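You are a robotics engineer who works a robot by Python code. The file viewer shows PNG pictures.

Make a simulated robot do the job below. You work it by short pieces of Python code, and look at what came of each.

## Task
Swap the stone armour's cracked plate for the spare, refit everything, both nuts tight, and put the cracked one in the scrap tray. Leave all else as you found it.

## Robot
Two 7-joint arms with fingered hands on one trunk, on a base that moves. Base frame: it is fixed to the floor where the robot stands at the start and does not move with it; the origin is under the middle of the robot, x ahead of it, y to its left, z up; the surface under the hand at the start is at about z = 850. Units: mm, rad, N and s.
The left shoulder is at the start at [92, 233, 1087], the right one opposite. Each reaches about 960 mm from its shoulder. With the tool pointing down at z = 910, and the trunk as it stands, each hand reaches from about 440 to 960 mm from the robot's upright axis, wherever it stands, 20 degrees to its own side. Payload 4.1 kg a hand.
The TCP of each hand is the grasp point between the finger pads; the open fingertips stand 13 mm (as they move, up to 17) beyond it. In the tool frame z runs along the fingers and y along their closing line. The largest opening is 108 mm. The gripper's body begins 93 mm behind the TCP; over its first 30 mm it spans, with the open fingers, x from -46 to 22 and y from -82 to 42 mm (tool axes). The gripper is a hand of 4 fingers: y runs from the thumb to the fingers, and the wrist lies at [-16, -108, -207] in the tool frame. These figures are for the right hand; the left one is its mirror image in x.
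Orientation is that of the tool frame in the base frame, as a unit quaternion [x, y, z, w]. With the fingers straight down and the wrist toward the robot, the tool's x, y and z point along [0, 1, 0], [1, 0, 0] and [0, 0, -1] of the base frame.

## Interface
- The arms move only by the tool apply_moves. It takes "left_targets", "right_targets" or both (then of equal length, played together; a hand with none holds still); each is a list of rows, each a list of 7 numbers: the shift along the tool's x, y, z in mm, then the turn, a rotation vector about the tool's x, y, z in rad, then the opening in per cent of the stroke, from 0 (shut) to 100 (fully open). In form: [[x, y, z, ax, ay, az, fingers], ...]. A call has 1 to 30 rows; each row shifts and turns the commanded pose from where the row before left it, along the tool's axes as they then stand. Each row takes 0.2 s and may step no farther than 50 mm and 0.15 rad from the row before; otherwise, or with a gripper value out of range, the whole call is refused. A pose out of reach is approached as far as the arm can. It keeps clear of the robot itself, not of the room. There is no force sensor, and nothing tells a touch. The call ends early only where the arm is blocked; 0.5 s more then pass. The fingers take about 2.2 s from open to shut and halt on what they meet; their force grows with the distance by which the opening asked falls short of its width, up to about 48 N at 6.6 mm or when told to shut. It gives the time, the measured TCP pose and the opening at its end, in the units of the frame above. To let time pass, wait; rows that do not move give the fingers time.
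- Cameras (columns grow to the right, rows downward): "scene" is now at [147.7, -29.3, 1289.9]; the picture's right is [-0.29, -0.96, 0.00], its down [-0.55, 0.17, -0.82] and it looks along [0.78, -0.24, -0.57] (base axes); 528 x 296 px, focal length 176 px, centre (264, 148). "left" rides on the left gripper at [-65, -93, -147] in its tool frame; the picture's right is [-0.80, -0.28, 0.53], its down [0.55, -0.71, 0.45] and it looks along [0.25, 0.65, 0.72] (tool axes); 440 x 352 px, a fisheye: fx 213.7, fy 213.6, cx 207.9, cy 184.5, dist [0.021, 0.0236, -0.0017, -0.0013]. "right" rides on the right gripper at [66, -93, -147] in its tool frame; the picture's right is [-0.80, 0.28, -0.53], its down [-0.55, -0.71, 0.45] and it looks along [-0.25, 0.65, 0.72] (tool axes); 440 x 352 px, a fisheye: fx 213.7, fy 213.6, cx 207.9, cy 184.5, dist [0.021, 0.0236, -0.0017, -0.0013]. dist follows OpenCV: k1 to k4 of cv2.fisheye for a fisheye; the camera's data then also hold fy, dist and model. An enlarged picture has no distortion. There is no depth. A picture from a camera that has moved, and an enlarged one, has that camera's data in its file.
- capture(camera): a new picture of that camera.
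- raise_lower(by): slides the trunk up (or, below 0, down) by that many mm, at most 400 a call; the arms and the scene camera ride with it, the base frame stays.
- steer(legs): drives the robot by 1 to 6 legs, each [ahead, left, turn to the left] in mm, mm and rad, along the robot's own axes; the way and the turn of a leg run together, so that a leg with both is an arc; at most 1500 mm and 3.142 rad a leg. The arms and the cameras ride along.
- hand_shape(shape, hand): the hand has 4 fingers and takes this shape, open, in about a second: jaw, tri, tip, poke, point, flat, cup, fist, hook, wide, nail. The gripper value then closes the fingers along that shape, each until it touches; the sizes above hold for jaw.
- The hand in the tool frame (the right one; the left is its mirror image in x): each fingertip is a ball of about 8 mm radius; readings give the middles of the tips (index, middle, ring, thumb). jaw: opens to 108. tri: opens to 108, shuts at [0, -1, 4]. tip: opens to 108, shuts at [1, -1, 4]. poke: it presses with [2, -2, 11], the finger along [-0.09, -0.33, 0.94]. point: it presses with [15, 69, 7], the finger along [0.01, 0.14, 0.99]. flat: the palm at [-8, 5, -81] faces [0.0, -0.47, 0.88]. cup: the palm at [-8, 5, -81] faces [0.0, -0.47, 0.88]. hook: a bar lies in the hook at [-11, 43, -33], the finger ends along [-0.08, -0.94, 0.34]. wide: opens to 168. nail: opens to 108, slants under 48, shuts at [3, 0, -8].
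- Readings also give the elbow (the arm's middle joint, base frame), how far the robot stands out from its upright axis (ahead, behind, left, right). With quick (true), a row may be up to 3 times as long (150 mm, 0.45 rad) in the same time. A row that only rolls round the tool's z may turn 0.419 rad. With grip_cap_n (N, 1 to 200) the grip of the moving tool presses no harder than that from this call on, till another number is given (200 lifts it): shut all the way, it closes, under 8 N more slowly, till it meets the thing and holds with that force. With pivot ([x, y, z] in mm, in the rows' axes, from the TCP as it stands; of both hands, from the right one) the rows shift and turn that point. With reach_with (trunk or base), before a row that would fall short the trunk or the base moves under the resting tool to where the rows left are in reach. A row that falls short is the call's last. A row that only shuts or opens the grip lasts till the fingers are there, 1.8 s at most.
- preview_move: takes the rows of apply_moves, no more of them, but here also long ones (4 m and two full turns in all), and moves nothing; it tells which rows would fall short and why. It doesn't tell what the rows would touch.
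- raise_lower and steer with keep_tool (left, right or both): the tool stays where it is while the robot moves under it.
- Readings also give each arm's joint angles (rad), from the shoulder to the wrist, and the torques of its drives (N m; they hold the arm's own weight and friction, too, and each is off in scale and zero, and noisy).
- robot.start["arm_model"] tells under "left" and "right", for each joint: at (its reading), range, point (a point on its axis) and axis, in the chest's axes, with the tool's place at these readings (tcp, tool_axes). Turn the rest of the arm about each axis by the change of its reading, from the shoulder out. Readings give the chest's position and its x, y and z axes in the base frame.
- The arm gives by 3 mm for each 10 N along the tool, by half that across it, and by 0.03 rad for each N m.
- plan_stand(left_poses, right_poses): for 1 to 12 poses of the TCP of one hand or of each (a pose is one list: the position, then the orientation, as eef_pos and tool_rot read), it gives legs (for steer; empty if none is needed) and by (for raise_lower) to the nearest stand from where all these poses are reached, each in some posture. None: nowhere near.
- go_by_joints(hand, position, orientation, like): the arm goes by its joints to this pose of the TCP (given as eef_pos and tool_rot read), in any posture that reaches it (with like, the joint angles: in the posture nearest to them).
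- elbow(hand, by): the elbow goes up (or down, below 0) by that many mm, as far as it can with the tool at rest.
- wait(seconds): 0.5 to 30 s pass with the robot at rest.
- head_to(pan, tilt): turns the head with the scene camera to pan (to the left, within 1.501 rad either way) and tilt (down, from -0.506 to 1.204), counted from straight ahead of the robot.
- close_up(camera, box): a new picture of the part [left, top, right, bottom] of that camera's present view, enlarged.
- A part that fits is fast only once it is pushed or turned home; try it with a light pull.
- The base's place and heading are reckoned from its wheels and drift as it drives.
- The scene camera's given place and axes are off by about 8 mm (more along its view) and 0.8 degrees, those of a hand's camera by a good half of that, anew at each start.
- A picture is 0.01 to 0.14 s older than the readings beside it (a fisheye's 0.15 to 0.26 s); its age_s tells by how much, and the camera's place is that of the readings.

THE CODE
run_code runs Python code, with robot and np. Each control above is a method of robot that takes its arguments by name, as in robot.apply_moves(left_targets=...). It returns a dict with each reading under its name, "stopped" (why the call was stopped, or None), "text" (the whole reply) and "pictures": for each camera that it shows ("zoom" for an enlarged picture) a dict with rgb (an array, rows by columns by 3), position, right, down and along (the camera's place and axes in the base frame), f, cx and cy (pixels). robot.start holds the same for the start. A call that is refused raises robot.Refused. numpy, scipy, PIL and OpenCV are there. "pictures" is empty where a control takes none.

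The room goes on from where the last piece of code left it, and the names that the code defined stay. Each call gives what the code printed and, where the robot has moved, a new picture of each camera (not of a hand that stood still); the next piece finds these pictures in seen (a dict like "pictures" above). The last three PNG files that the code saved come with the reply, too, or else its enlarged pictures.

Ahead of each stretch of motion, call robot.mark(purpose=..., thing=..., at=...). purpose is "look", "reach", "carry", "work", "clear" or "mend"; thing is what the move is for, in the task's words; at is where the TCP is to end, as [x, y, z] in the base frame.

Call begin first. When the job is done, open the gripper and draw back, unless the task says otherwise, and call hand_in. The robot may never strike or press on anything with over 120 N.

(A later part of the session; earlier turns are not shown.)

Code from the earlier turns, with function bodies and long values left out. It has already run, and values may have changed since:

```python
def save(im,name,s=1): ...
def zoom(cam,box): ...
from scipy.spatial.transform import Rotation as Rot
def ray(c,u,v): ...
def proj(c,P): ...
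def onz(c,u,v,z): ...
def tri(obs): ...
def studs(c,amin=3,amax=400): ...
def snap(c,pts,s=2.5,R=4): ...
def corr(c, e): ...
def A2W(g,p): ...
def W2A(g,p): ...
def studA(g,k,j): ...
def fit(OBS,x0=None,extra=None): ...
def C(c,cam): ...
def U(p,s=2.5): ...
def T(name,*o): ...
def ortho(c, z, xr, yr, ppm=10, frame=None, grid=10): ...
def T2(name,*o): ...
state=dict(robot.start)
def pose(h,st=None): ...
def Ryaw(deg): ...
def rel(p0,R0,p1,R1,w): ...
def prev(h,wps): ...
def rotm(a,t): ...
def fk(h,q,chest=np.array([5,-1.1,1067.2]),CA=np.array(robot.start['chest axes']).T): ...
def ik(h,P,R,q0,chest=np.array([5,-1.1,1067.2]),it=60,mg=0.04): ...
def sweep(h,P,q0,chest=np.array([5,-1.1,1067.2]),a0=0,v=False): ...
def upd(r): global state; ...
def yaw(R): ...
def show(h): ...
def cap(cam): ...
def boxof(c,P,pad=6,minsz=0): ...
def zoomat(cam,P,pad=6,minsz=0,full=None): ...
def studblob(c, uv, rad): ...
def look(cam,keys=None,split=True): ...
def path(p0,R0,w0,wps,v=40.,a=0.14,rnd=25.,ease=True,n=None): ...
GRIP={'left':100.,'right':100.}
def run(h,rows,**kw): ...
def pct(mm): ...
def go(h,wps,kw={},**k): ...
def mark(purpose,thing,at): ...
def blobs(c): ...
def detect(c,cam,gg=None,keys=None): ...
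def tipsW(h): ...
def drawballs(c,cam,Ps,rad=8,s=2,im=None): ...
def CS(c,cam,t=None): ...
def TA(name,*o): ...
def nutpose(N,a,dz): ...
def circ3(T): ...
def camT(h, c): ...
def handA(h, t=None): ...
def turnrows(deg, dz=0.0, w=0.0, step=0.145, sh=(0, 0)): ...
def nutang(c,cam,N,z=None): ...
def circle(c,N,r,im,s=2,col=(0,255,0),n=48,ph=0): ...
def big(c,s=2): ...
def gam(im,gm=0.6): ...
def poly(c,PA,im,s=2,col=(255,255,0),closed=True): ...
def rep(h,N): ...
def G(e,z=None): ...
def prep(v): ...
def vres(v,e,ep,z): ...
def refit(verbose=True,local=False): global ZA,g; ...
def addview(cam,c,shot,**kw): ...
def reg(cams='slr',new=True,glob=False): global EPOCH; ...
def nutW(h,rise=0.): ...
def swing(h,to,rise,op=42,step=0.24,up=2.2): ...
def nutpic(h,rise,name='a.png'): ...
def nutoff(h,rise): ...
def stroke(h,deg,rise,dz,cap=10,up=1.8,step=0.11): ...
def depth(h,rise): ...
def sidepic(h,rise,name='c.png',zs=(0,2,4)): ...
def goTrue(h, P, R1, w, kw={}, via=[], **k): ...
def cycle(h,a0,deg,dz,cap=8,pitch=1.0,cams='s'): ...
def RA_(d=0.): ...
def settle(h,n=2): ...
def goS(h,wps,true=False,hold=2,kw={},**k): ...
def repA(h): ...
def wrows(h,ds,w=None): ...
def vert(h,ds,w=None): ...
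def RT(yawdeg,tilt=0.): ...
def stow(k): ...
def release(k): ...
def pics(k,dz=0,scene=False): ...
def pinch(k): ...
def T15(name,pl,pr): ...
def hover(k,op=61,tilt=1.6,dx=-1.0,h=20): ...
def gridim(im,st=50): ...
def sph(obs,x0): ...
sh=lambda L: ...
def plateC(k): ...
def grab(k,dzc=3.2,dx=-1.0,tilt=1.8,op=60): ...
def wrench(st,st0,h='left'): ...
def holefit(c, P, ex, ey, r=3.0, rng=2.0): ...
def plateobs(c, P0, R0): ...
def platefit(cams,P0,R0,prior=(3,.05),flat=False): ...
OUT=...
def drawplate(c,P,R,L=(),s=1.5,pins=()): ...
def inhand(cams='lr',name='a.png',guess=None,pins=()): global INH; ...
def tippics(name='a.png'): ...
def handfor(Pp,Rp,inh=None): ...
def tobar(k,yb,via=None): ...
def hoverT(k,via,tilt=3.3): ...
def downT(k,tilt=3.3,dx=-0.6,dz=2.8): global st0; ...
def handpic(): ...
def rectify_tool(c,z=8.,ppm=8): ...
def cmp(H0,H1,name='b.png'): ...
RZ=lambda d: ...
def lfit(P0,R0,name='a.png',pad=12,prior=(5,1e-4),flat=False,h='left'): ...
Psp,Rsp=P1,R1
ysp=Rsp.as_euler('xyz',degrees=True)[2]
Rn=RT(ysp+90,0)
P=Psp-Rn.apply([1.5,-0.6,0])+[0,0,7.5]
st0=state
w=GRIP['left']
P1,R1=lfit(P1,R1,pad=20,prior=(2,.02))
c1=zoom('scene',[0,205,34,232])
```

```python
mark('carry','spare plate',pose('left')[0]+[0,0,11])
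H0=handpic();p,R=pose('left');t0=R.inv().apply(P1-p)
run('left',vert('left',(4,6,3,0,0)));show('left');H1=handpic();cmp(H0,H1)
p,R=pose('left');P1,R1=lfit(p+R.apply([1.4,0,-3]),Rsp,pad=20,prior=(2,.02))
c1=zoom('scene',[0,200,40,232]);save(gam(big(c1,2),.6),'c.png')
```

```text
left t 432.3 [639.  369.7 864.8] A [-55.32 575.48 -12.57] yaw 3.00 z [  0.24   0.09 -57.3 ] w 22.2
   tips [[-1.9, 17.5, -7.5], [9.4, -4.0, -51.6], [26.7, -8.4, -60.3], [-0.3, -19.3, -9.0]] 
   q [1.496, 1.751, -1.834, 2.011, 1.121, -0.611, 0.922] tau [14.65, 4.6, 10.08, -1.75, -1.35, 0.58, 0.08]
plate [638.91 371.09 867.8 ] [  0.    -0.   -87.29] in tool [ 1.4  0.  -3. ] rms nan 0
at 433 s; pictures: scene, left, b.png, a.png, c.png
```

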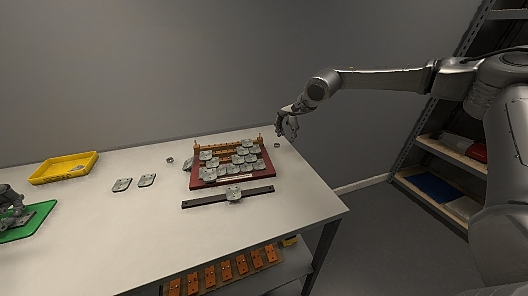

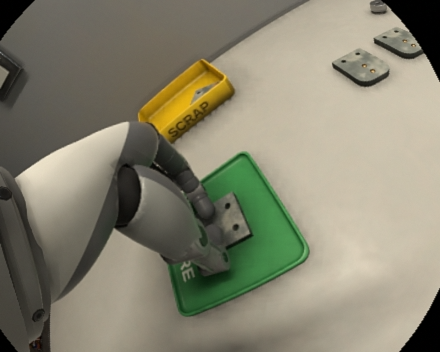

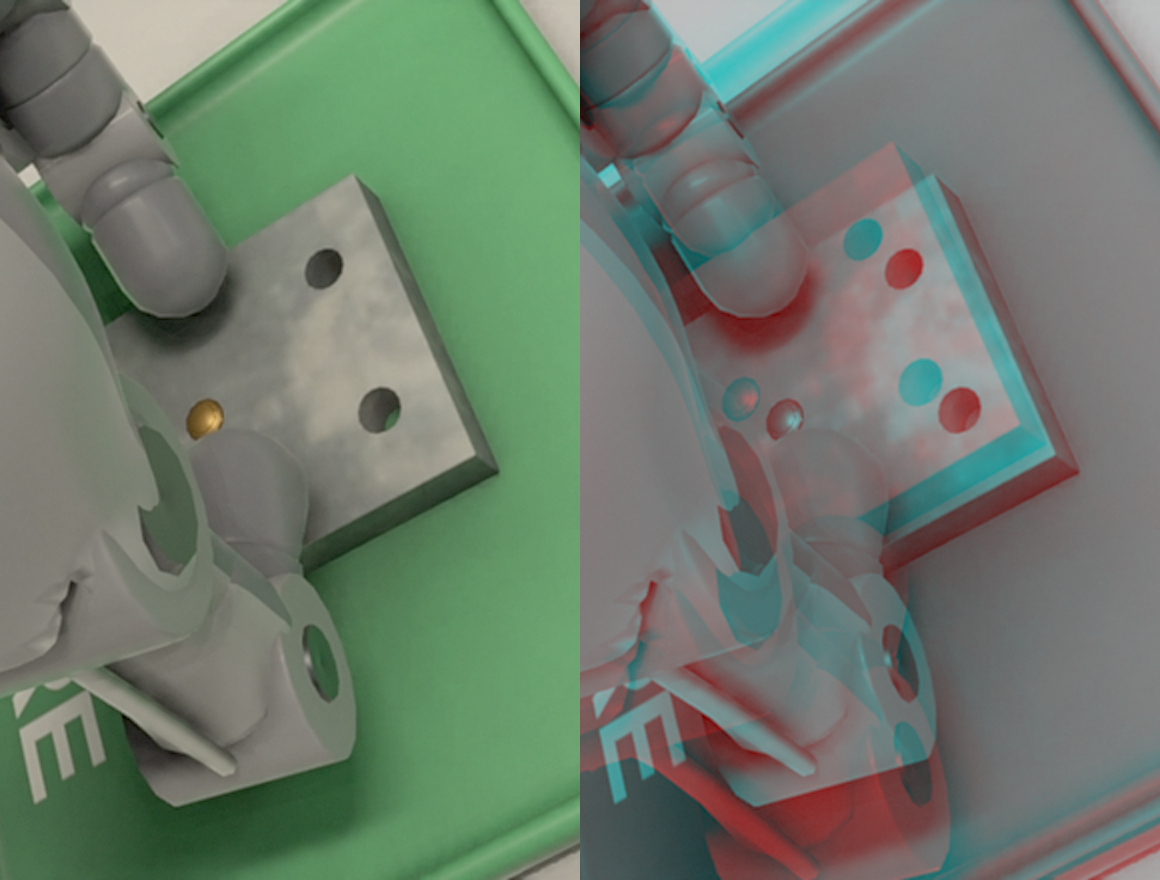

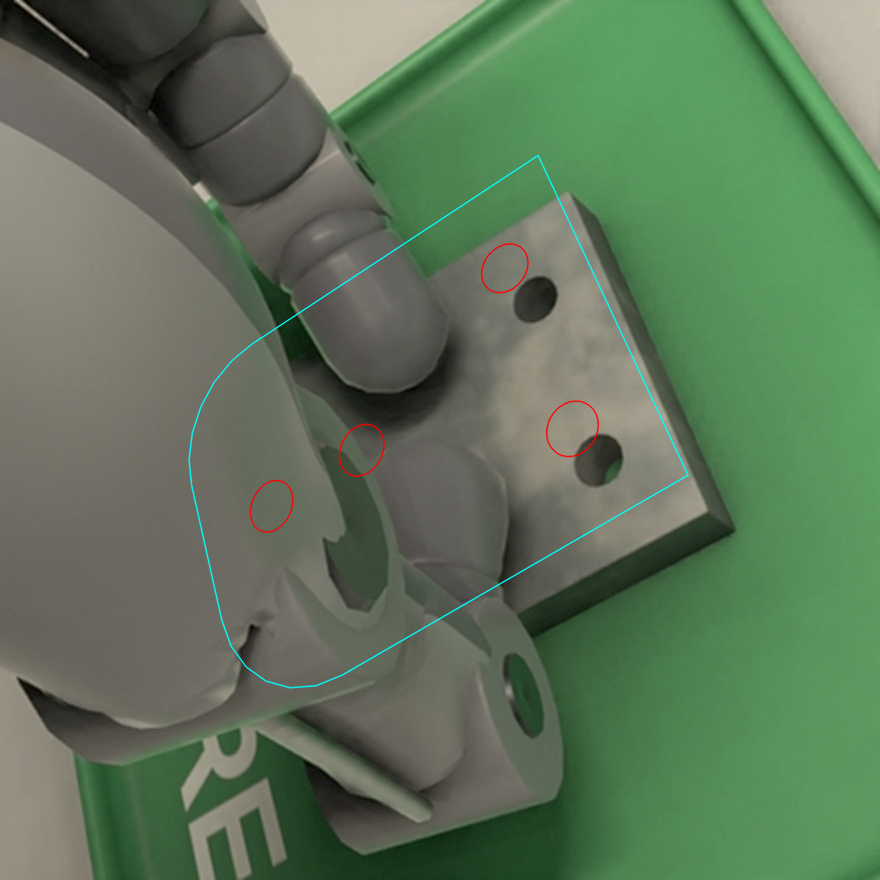

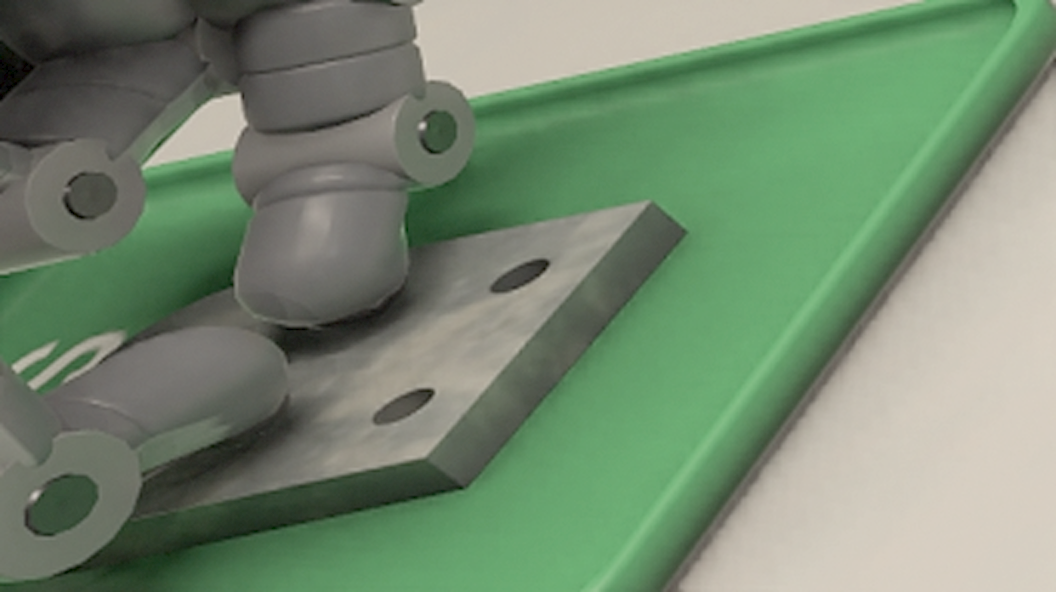

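```python
mark('mend','spare plate',[637,370,878])
goS('left',[(np.array([638,370,884.]),RT(-20,0),pct(45))],v=20,hold=0)
upd(robot.hand_shape(shape='tip',hand='left'));GRIP['left']=100
Rs=RT(-87.3,-0.5);Psp=np.array([638,370,858.6]);Rsp=Rot.from_euler('z',-87.3,degrees=True)
Ph=Psp+Rsp.apply([1.0,-1.6,19])
goS('left',[(Ph+[0,0,6],Rs,pct(63)),(Ph,Rs,pct(63))],v=5,hold=2)
show('left');P1,R1=lfit(Psp,Rsp,flat=True)
```

```text
left t 438.1 [636.7 368.9 877.1] A [-57.58 574.56  -0.27] yaw -87.36 z [  0.02  -1.03 -57.29] w 63.6
   tips [[0.1, 38.5, 3.6], [9.4, -4.0, -51.6], [26.7, -8.4, -60.3], [4.2, -38.7, 4.1]] 
   q [1.414, 1.447, -1.515, 1.225, 2.508, -1.417, -1.578] tau [20.29, 8.42, 8.86, -1.77, -0.31, 0.09, 0.11]
plate [637.93 370.85 858.6 ] [  0.     0.   -88.87] in tool [ 1.32 -2.22 18.46] rms 0.09 4
at 438 s; pictures: scene, left, a.png
```

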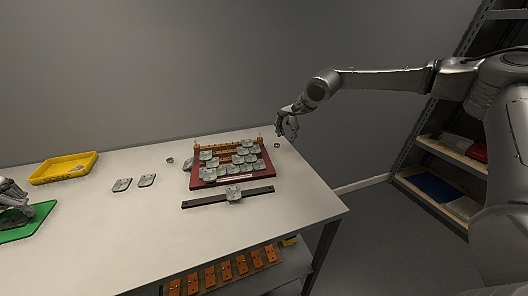

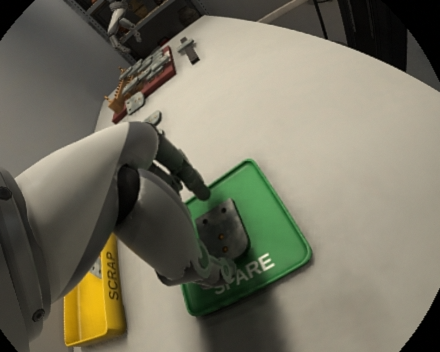

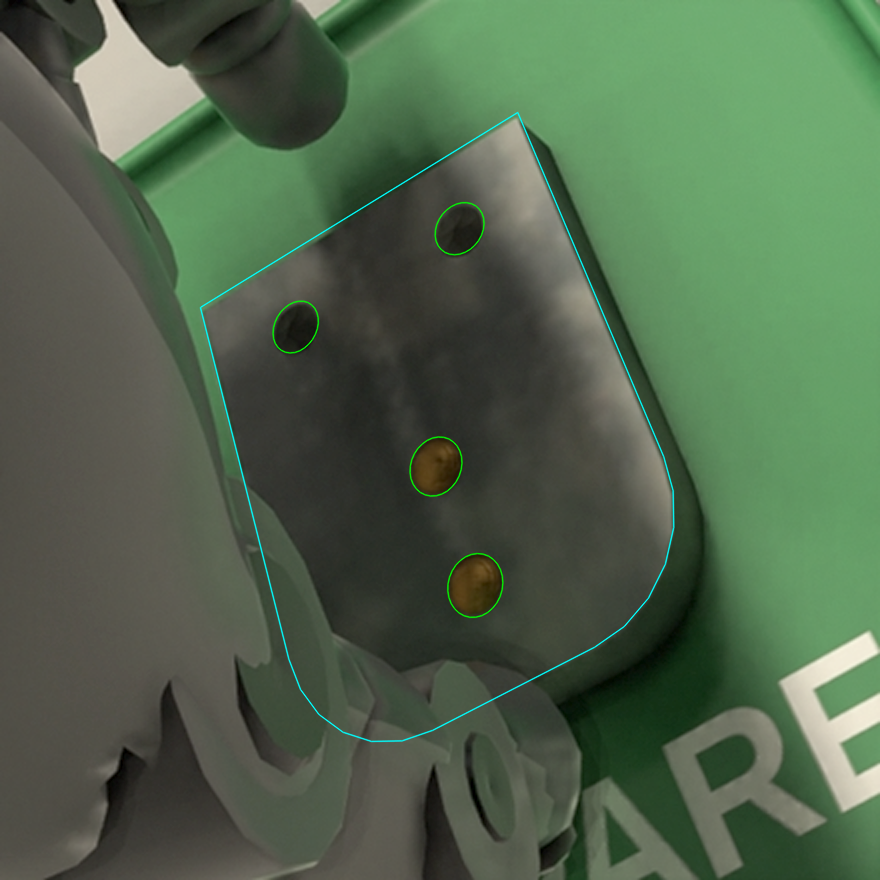

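```python
st0=state;w=GRIP['left'];mark('reach','spare plate',pose('left')[0]+[0,1,-10])
run('left',wrows('left',[(0,0.6,-3),(0,0.6,-3),(0,0.2,-2.3),(0,0,-1.2),(0,0,-0.7),(0,0,0)]))
show('left');print(wrench(state,st0));P1,R1=lfit(P1,R1,flat=True)
```

```text
left t 439.7 [635.2 370.5 866.8] A [-59.16 576.08 -10.57] yaw -87.36 z [  0.02  -1.03 -57.29] w 64.0
   tips [[0.1, 38.5, 3.6], [9.4, -4.0, -51.6], [26.7, -8.4, -60.3], [4.2, -38.7, 4.1]] 
   q [1.433, 1.44, -1.569, 1.215, 2.534, -1.4, -1.606] tau [19.6, 8.1, 8.95, -1.83, -0.36, 0.04, 0.11]
[(-45, array([-0.1,  0.1, -0.7]), 0.81), (-20, array([-0.1,  0. , -0.7]), 0.81), (0, array([-0.1, -0. , -0.6]), 0.81), (20, array([-0.1, -0. , -0.6]), 0.81), (45, array([-0.1, -0.1, -0.6]), 0.81)]
plate [638.37 370.55 858.6 ] [  0.    -0.   -89.02] in tool [ 3.17 -0.05  8.2 ] rms 0.15 4
at 440 s; pictures: scene, left, a.png
```

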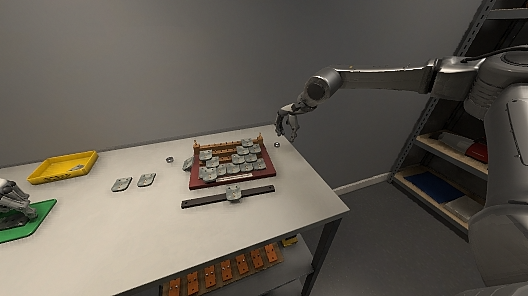

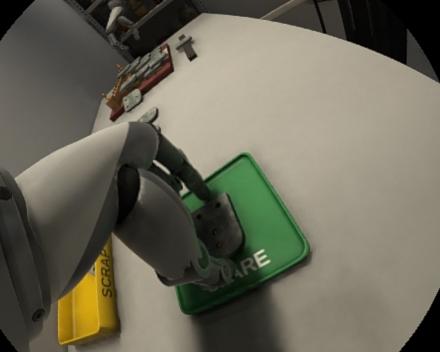

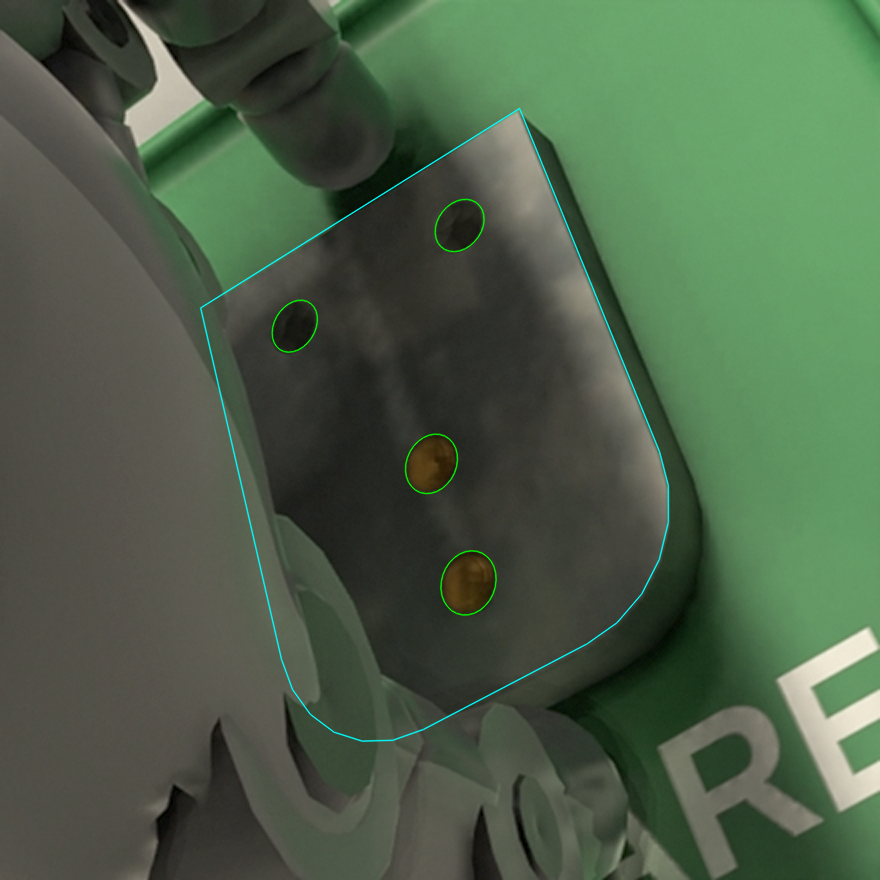

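```python
run('left',wrows('left',[(1.3,-0.6,-1.1),(0,0,0)]))
show('left');F=wrench(state,st0)[2][1];print(F)
if F[2]>-3.5:
    run('left',[[0,0,0,0,0,0,0]],grip_cap_n=7);upd(robot.wait(seconds=2.0))
    show('left');print(wrench(state,st0))
P1,R1=lfit(P1,R1,flat=True)
c1=zoom('scene',[0,203,40,232]);save(gam(big(c1,2),.6),'b.png')
```

```text
left t 440.2 [637.2 369.9 866.5] A [-57.13 575.58 -10.87] yaw -87.25 z [  0.02  -0.92 -57.29] w 64.1
   tips [[0.1, 38.5, 3.6], [9.4, -4.0, -51.6], [26.7, -8.4, -60.3], [4.2, -38.7, 4.1]] 
   q [1.431, 1.433, -1.567, 1.208, 2.531, -1.4, -1.604] tau [19.79, 6.9, 8.24, -1.74, -0.36, 0.21, 0.05]
[ 0.7 -0.5 -2.3]
left t 443.3 [637.  369.5 866.7] A [-57.31 575.17 -10.67] yaw -87.36 z [ -0.1   -0.58 -57.3 ] w 51.1
   tips [[0.6, 31.4, 4.1], [9.3, -2.6, -62.9], [27.8, -4.9, -70.0], [3.2, -36.1, 2.2]] 
   q [1.433, 1.435, -1.569, 1.213, 2.529, -1.398, -1.6] tau [18.61, 7.5, 7.89, -2.07, -0.46, -0.02, 0.04]
[(-45, array([-0.1,  0.5, -3. ]), 1.4), (-20, array([-0.2,  0.3, -2.9]), 1.43), (0, array([-0.2,  0.2, -2.8]), 1.46), (20, array([-0.3,  0. , -2.7]), 1.51), (45, array([-0.3, -0.1, -2.5]), 1.57)]
plate [637.55 370.42 858.6 ] [  0.    -0.   -89.69] in tool [ 0.61 -0.97  8.09] rms 0.11 4
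at 443 s; pictures: scene, left, a.png, b.png
```

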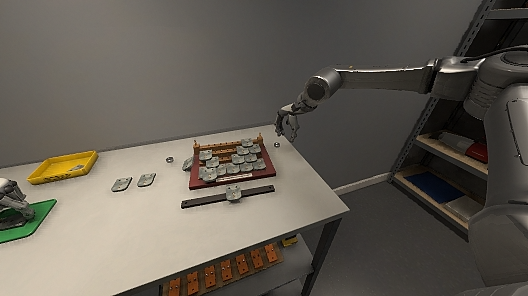

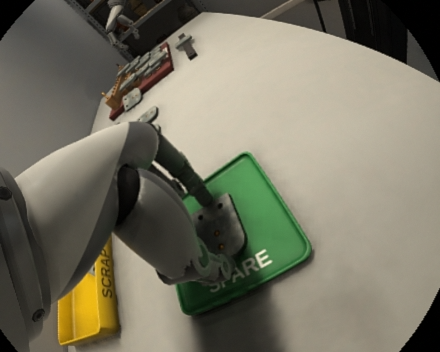

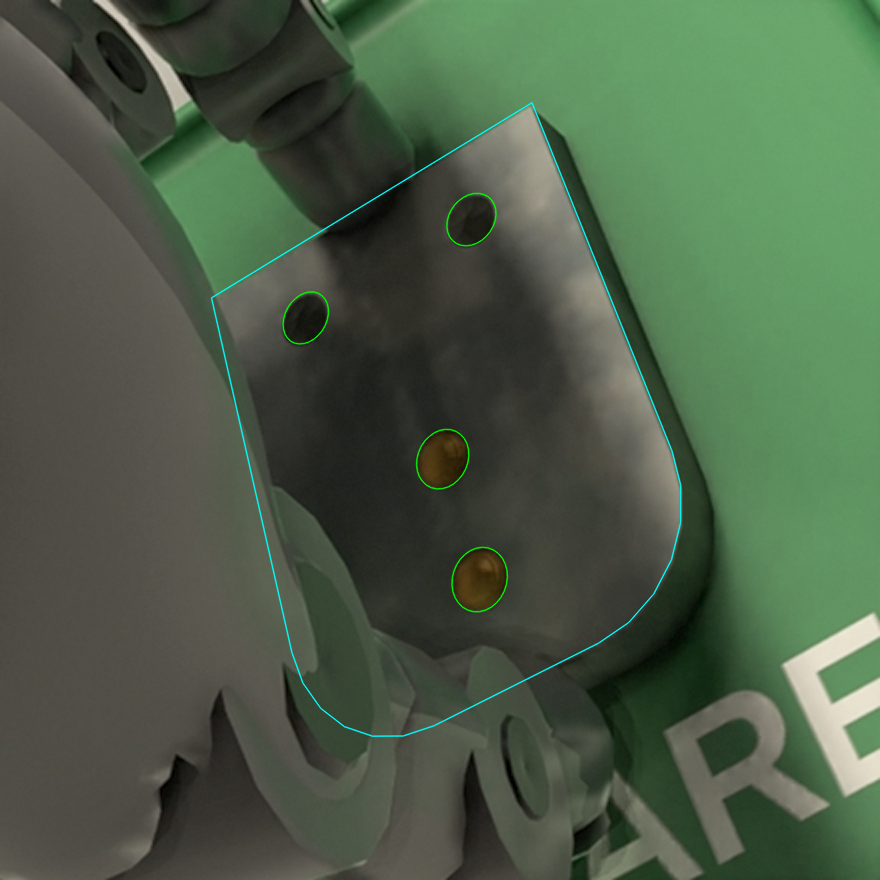

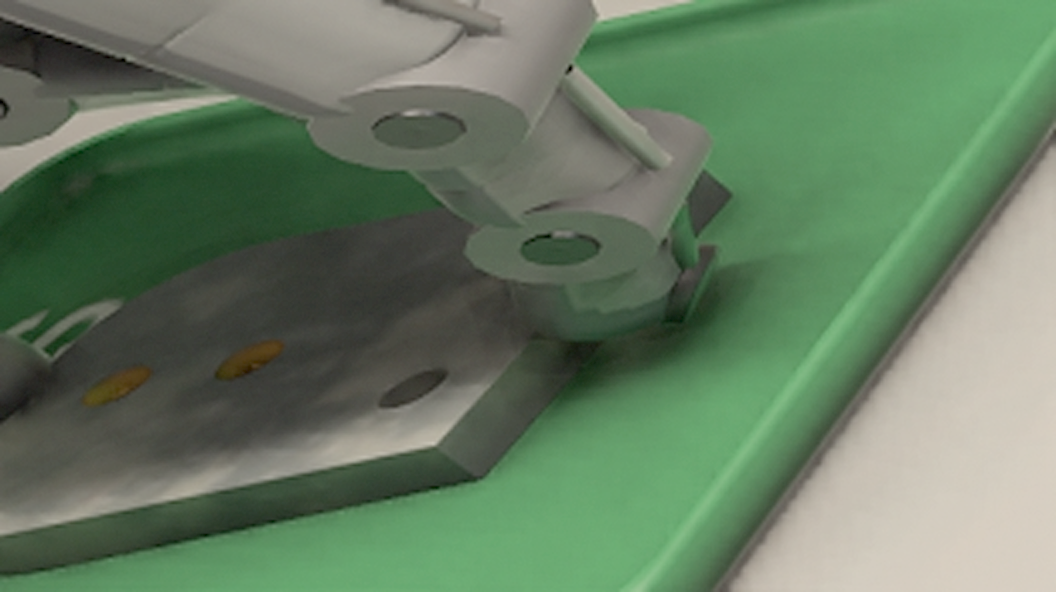

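```python
mark('carry','spare plate',pose('left')[0]+[0,0,6])
H0=handpic()
run('left',vert('left',(0.5,0.5,0.6,0.7,1.0,1.3,1.4,0,0)));show('left');H1=handpic();cmp(H0,H1)
p,R=pose('left');P1,R1=lfit(p+R.apply([0.6,-1,8]),R1,prior=(2,.02))
c1=zoom('scene',[0,201,40,230]);save(gam(big(c1,2),.6),'c.png')
```

```text
left t 445.6 [638.  370.8 872.6] A [-56.38 576.52  -4.77] yaw -87.36 z [ -0.1   -0.58 -57.3 ] w 41.8
   tips [[-0.2, 25.3, 3.0], [9.3, -2.6, -62.9], [26.7, -3.8, -69.4], [2.9, -31.3, 2.9]] 
   q [1.44, 1.436, -1.564, 1.21, 2.525, -1.41, -1.595] tau [19.54, 7.77, 8.12, -1.89, -0.49, 0.02, 0.07]
plate [636.25 377.68 865.38] [  1.39  -3.55 -88.48] in tool [-1.42 -7.02  7.16] rms 0.05 3
at 446 s; pictures: scene, left, b.png, a.png, c.png
```

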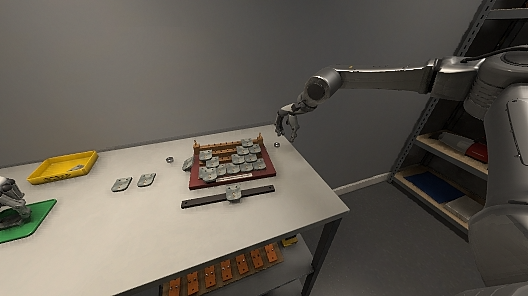

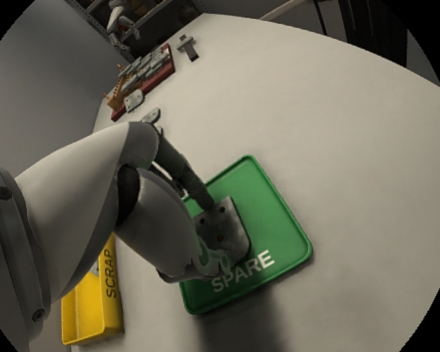

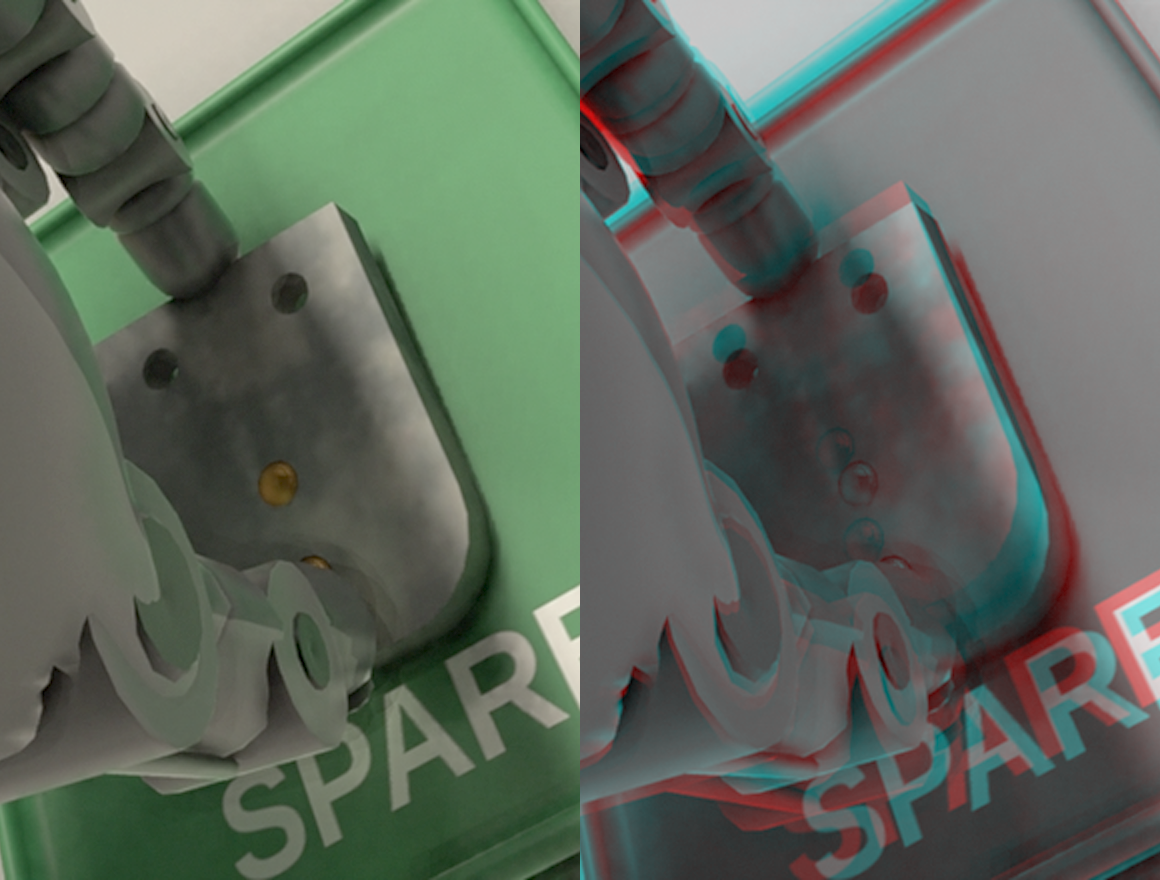

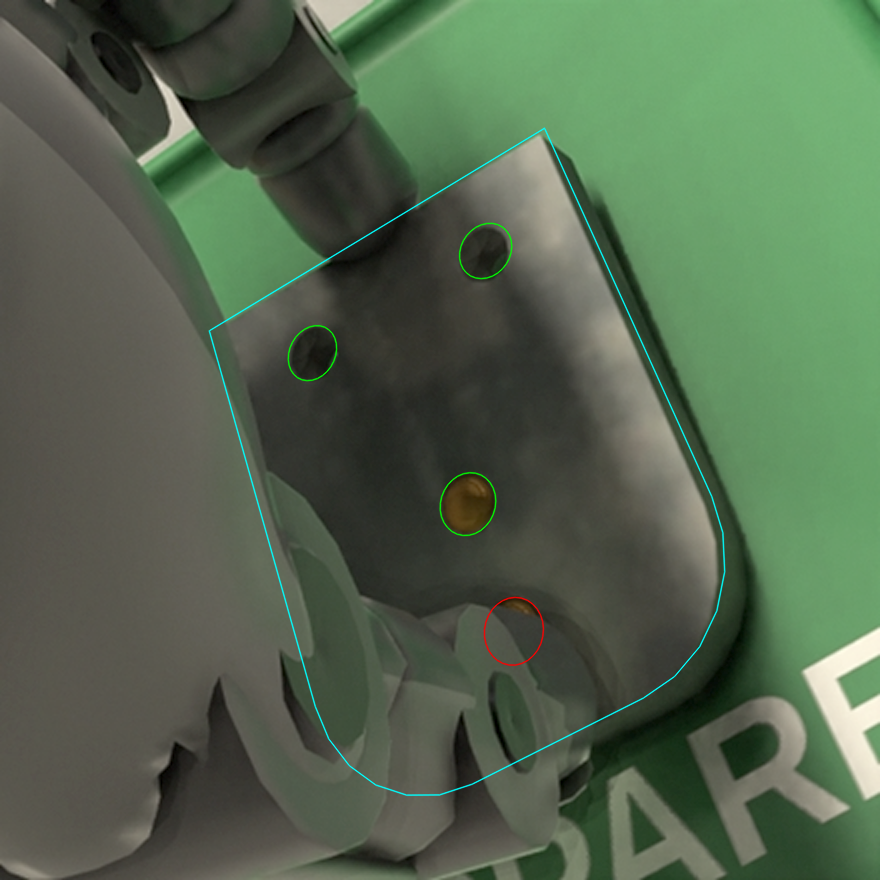

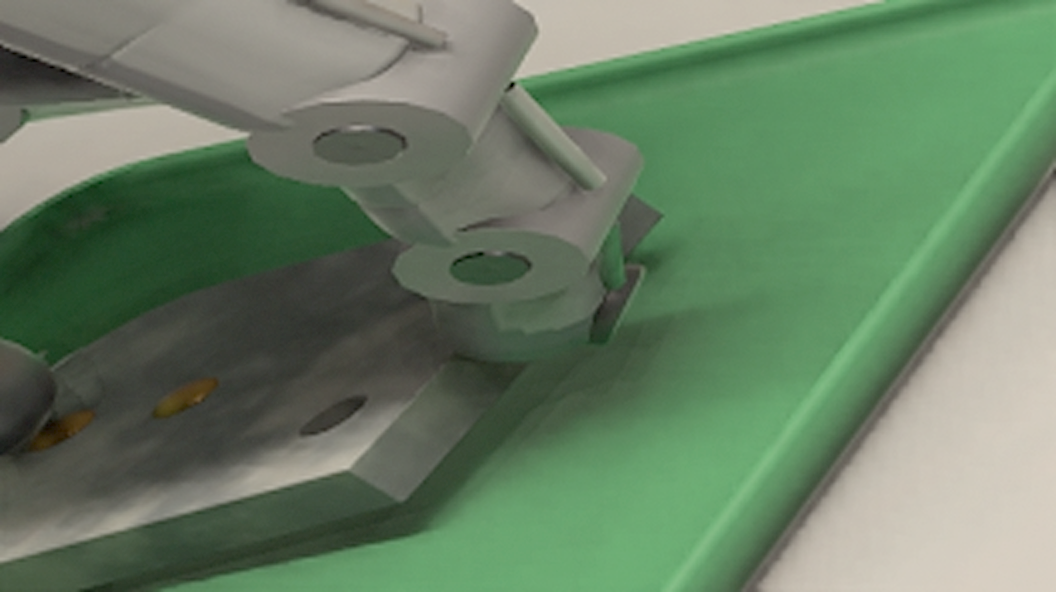

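```python
cs1=C(zoom('scene',[0,195,60,240]),'s');cl=C(zoom('left',[175,150,325,330]),'l')
save(gam(big(cs1,2),.7),'a.png');save(gam(big(cl,2),.7),'b.png')
P2,R2,O,rms=platefit([C(c1,'s'),C(zoomat('l',P1+R1.apply(OUT),pad=12),'l')],P1,R1,prior=(3,.1));print(P2,R2.as_euler('xyz',degrees=True),rms,[len(L) for c,L in O]);print(P2+R2.apply([[-28,0,0],[28,0,0]]))
upd(robot.capture(camera='left'));print(state['left_width'],state['time'])
```

```text
[636.91 376.78 863.8 ] [  1.37  -4.02 -88.9 ] 0.15229230545957015 [2, 3]
[[636.38 404.71 861.84]
 [637.45 348.85 865.76]]
41.8 445.6
at 446 s; pictures: a.png, b.png
```

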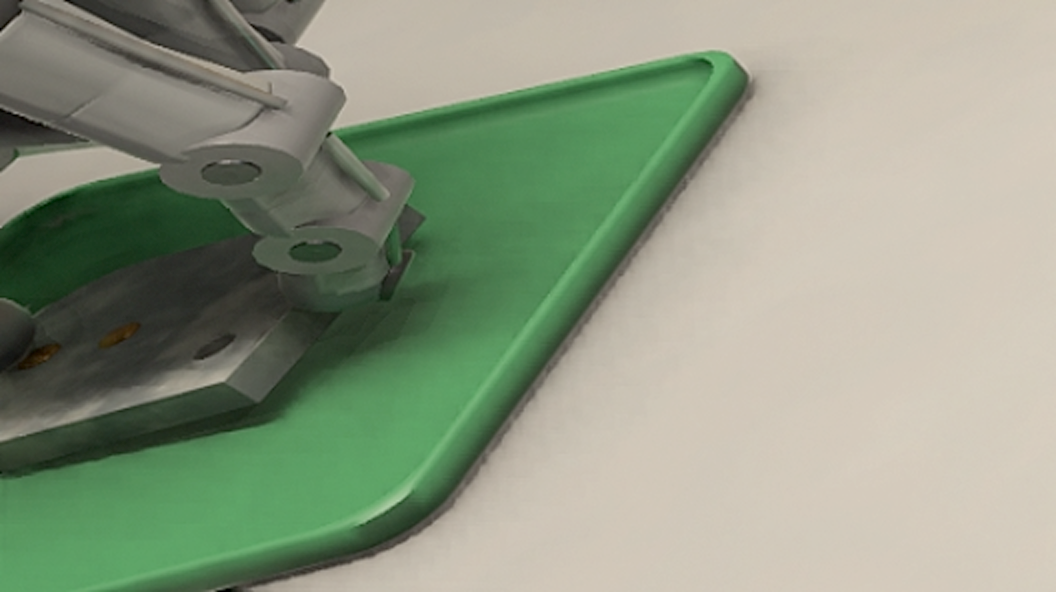

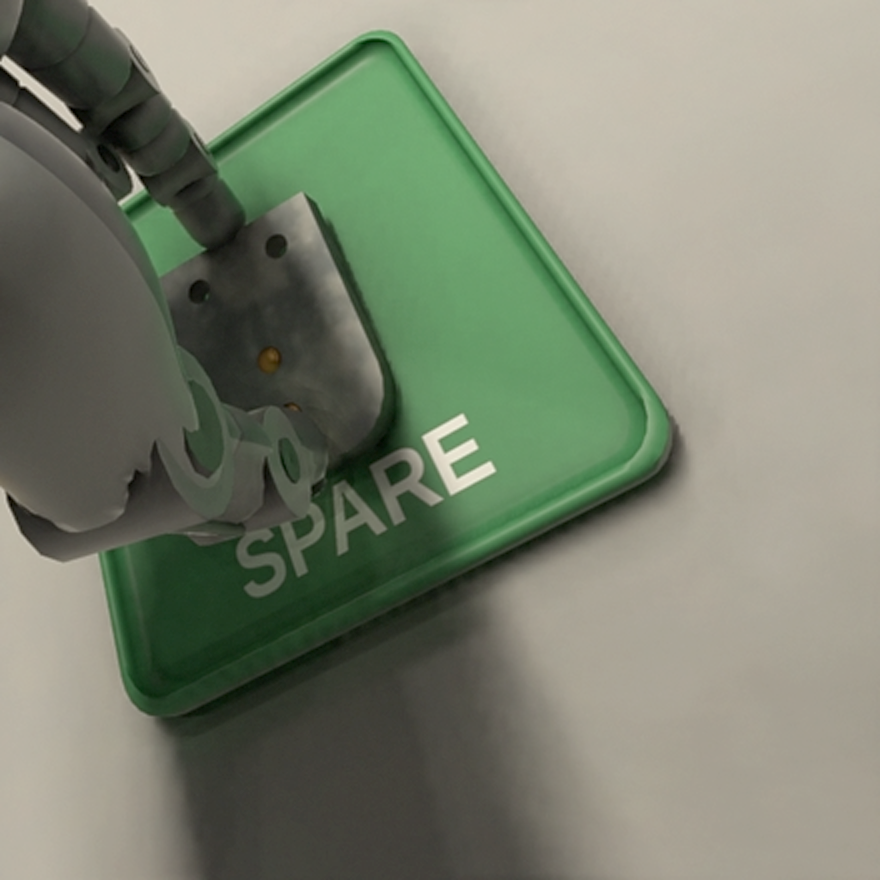

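```python
Z=np.zeros(4);ims=[]
for z in (853,857):
    ims.append(np.hstack([gam(ortho(c,z,(570,650),(305,375),ppm=7,frame=Z,grid=10),.7) for c in (cs1,cl)]))
save(np.vstack(ims),'a.png')
c2=zoom('scene',[14,224,34,240]);save(gam(big(c2,2),.7),'b.png')
```

```text
at 446 s; pictures: a.png, b.png
```

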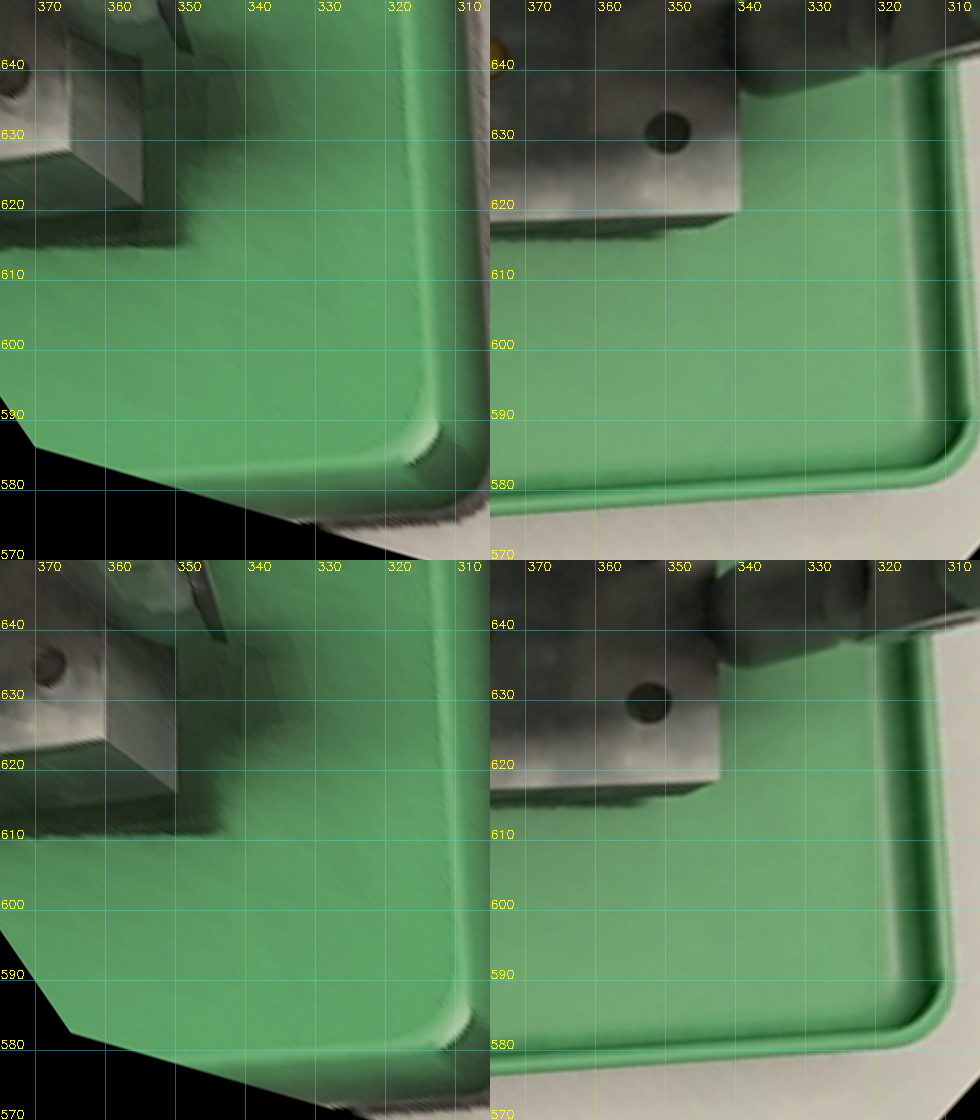

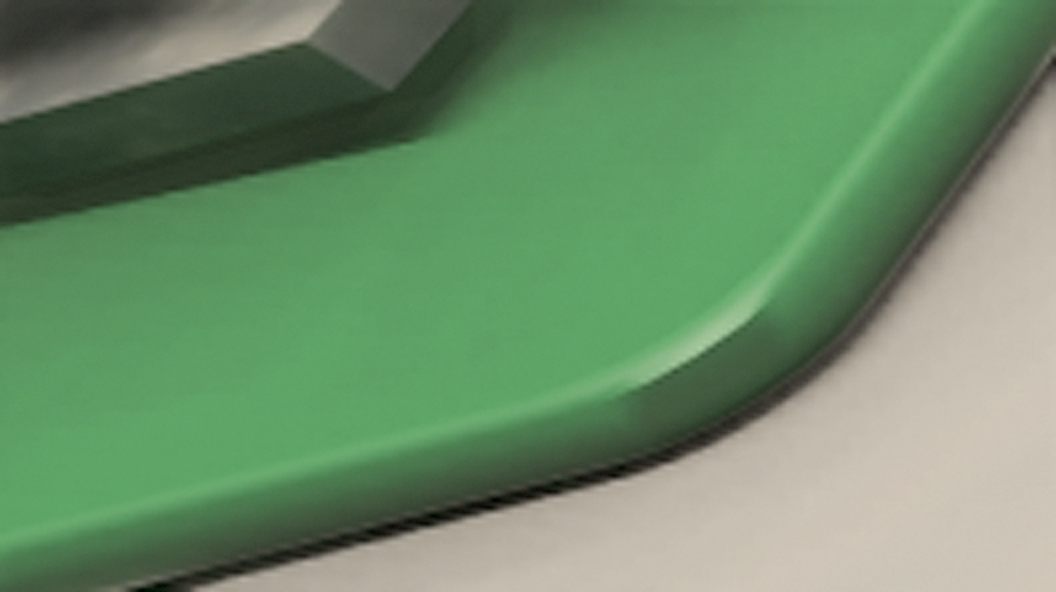

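```python
mark('carry','spare plate',pose('left')[0]+[0,-58,2]);st0=state
run('left',[[0,0,0.2,-0.025,0,0,0],[0,0,0.2,-0.03,0,0,0],[0,0,0.1,-0.025,0,0,0]],pivot=[0,-35,19])
run('left',wrows('left',[(0,-2,0),(0,-4,0),(0,-6,0),(0,-6,0),(0,-5,0),(0,-3,0),(0,0,0)]))
show('left');print(wrench(state,st0)[2])
def twofit(P0,R0,prior=(4,.15),name='a.png'):
    cs=[C(zoomat('l',P0+R0.apply(OUT),pad=14),'l'),C(zoomat('s',P0+R0.apply(OUT),pad=8),'s')]
    P2,R2,O,rms=platefit(cs,P0,R0,prior=prior);p,R=pose('left')
    print('plate',P2,R2.as_euler('xyz',degrees=True),'rms %.2f'%rms,[len(L) for c,L in O],'front,back',(P2+R2.apply([[-28,0,0],[28,0,0]])).round(1).tolist(),'tool',R.inv().apply(P2+R2.apply([[-28,0,0],[28,0,0]])-p).round(1).tolist())
    save(drawplate(O[0][0],P2,R2,O[0][1],s=2),name);save(drawplate(O[1][0],P2,R2,O[1][1],s=2),'b.png');return P2,R2
P2,R2=twofit(np.array([637,351.5,864.3]),Rot.from_euler('xyz',[0,-11.5,-88.9],degrees=True))
```

```text
left t 448.6 [638.4 346.6 873.7] A [-54.73 552.38  -3.67] yaw -87.25 z [  0.36  -5.26 -57.06] w 24.0
   tips [[-2.4, 9.5, 2.0], [9.3, -2.6, -62.9], [26.7, -3.8, -69.4], [-0.5, -16.1, 1.1]] 
   q [1.41, 1.442, -1.52, 1.236, 2.587, -1.398, -1.59] tau [19.6, 7.56, 9.14, -2.11, -0.02, -0.06, 0.04]
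(0, array([ 0. , -1. ,  1.4]), 1.69)
plate [634.79 352.04 865.2 ] [  0.49 -12.81 -94.43] rms 0.00 [1, 1] front,back [[636.9, 379.3, 859.0], [632.7, 324.8, 871.4]] tool [[0.0, -33.9, 11.6], [-6.8, 21.2, 4.2]]
at 450 s; pictures: scene, left, a.png, b.png
```

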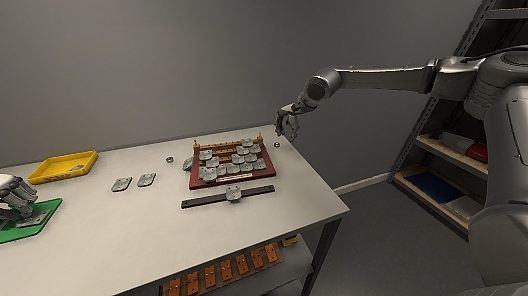

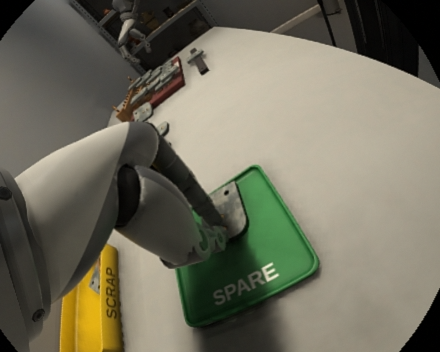

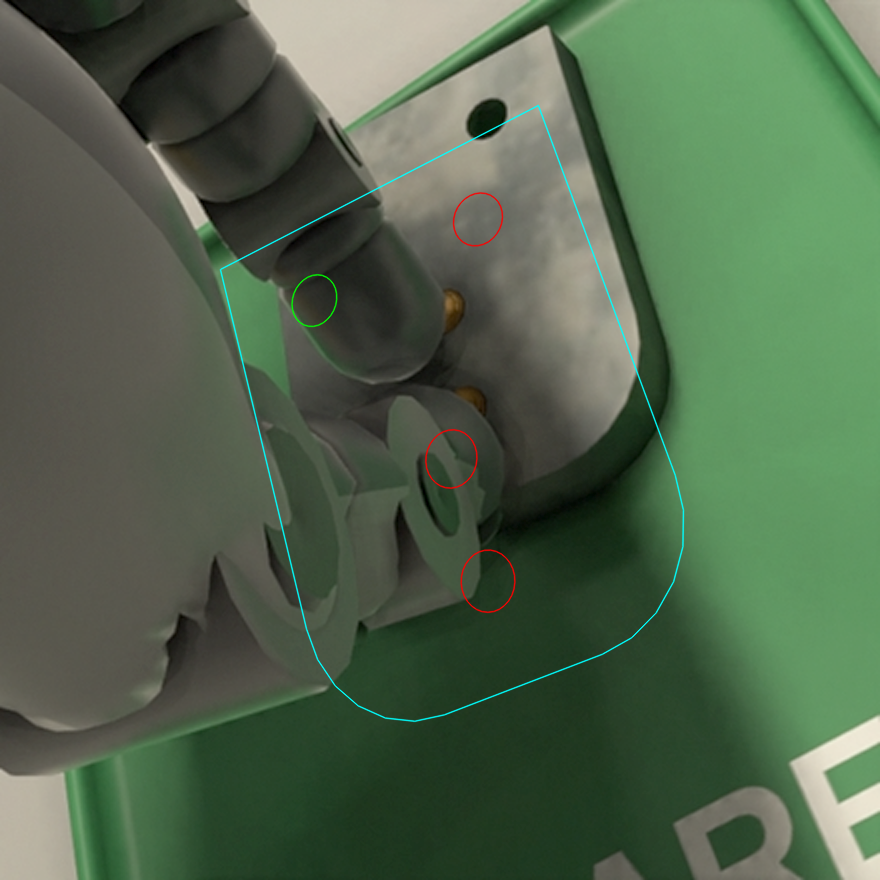

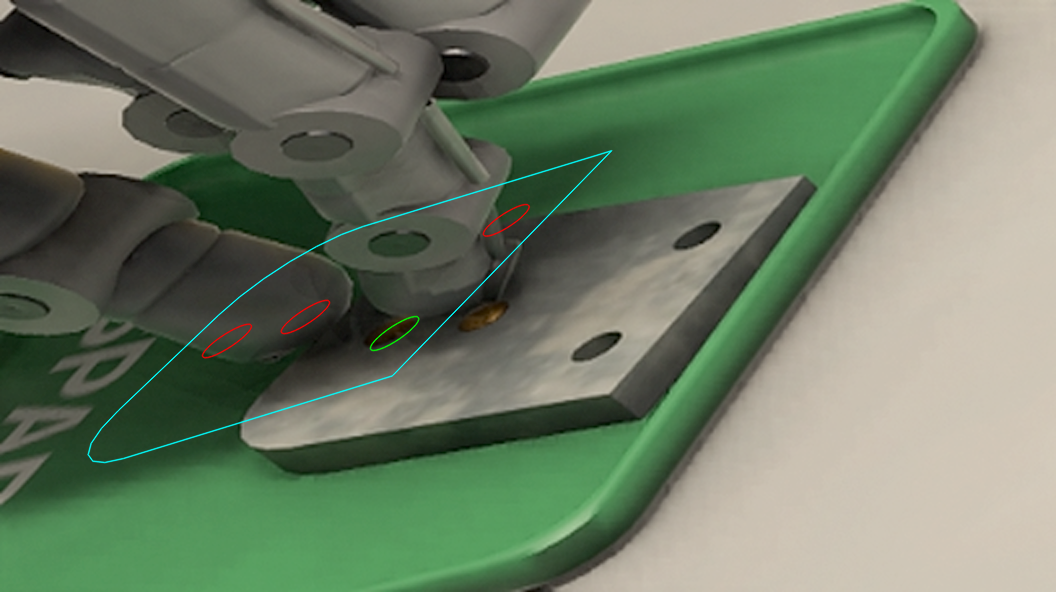

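```python
mark('mend','spare plate',[637,349,880])
p,R=pose('left')
goS('left',[(p+[0,1,6],RT(-87,-3),pct(36)),(np.array([637,349,880.]),RT(-86,0),pct(64))],v=3,hold=2)
show('left')
c2=C(zoomat('l',[[637,345,858.6]],minsz=110),'l');save(gam(ortho(c2,858.6,(600,675),(300,385),ppm=9,frame=Z,grid=10),.7),'c.png')
P2,R2=lfit(np.array([637,344,858.6]),Rot.from_euler('z',-85,degrees=True),flat=True,pad=16)
```

```text
left t 451.9 [635.9 347.6 880.4] A [-57.28 553.25   3.03] yaw -86.22 z [ -0.23  -0.12 -57.3 ] w 62.5
   tips [[-0.3, 38.9, 4.4], [11.2, -4.0, -50.6], [27.3, -6.9, -60.4], [4.5, -39.8, 3.1]] 
   q [1.454, 1.466, -1.545, 1.319, 2.498, -1.351, -1.501] tau [19.3, 7.47, 9.22, -2.04, -0.31, 0.09, 0.06]
plate [633.09 342.   858.6 ] [  0.    -0.   -84.02] in tool [-3.09  5.36 21.82] rms 0.00 1
at 452 s; pictures: scene, left, c.png, a.png
```

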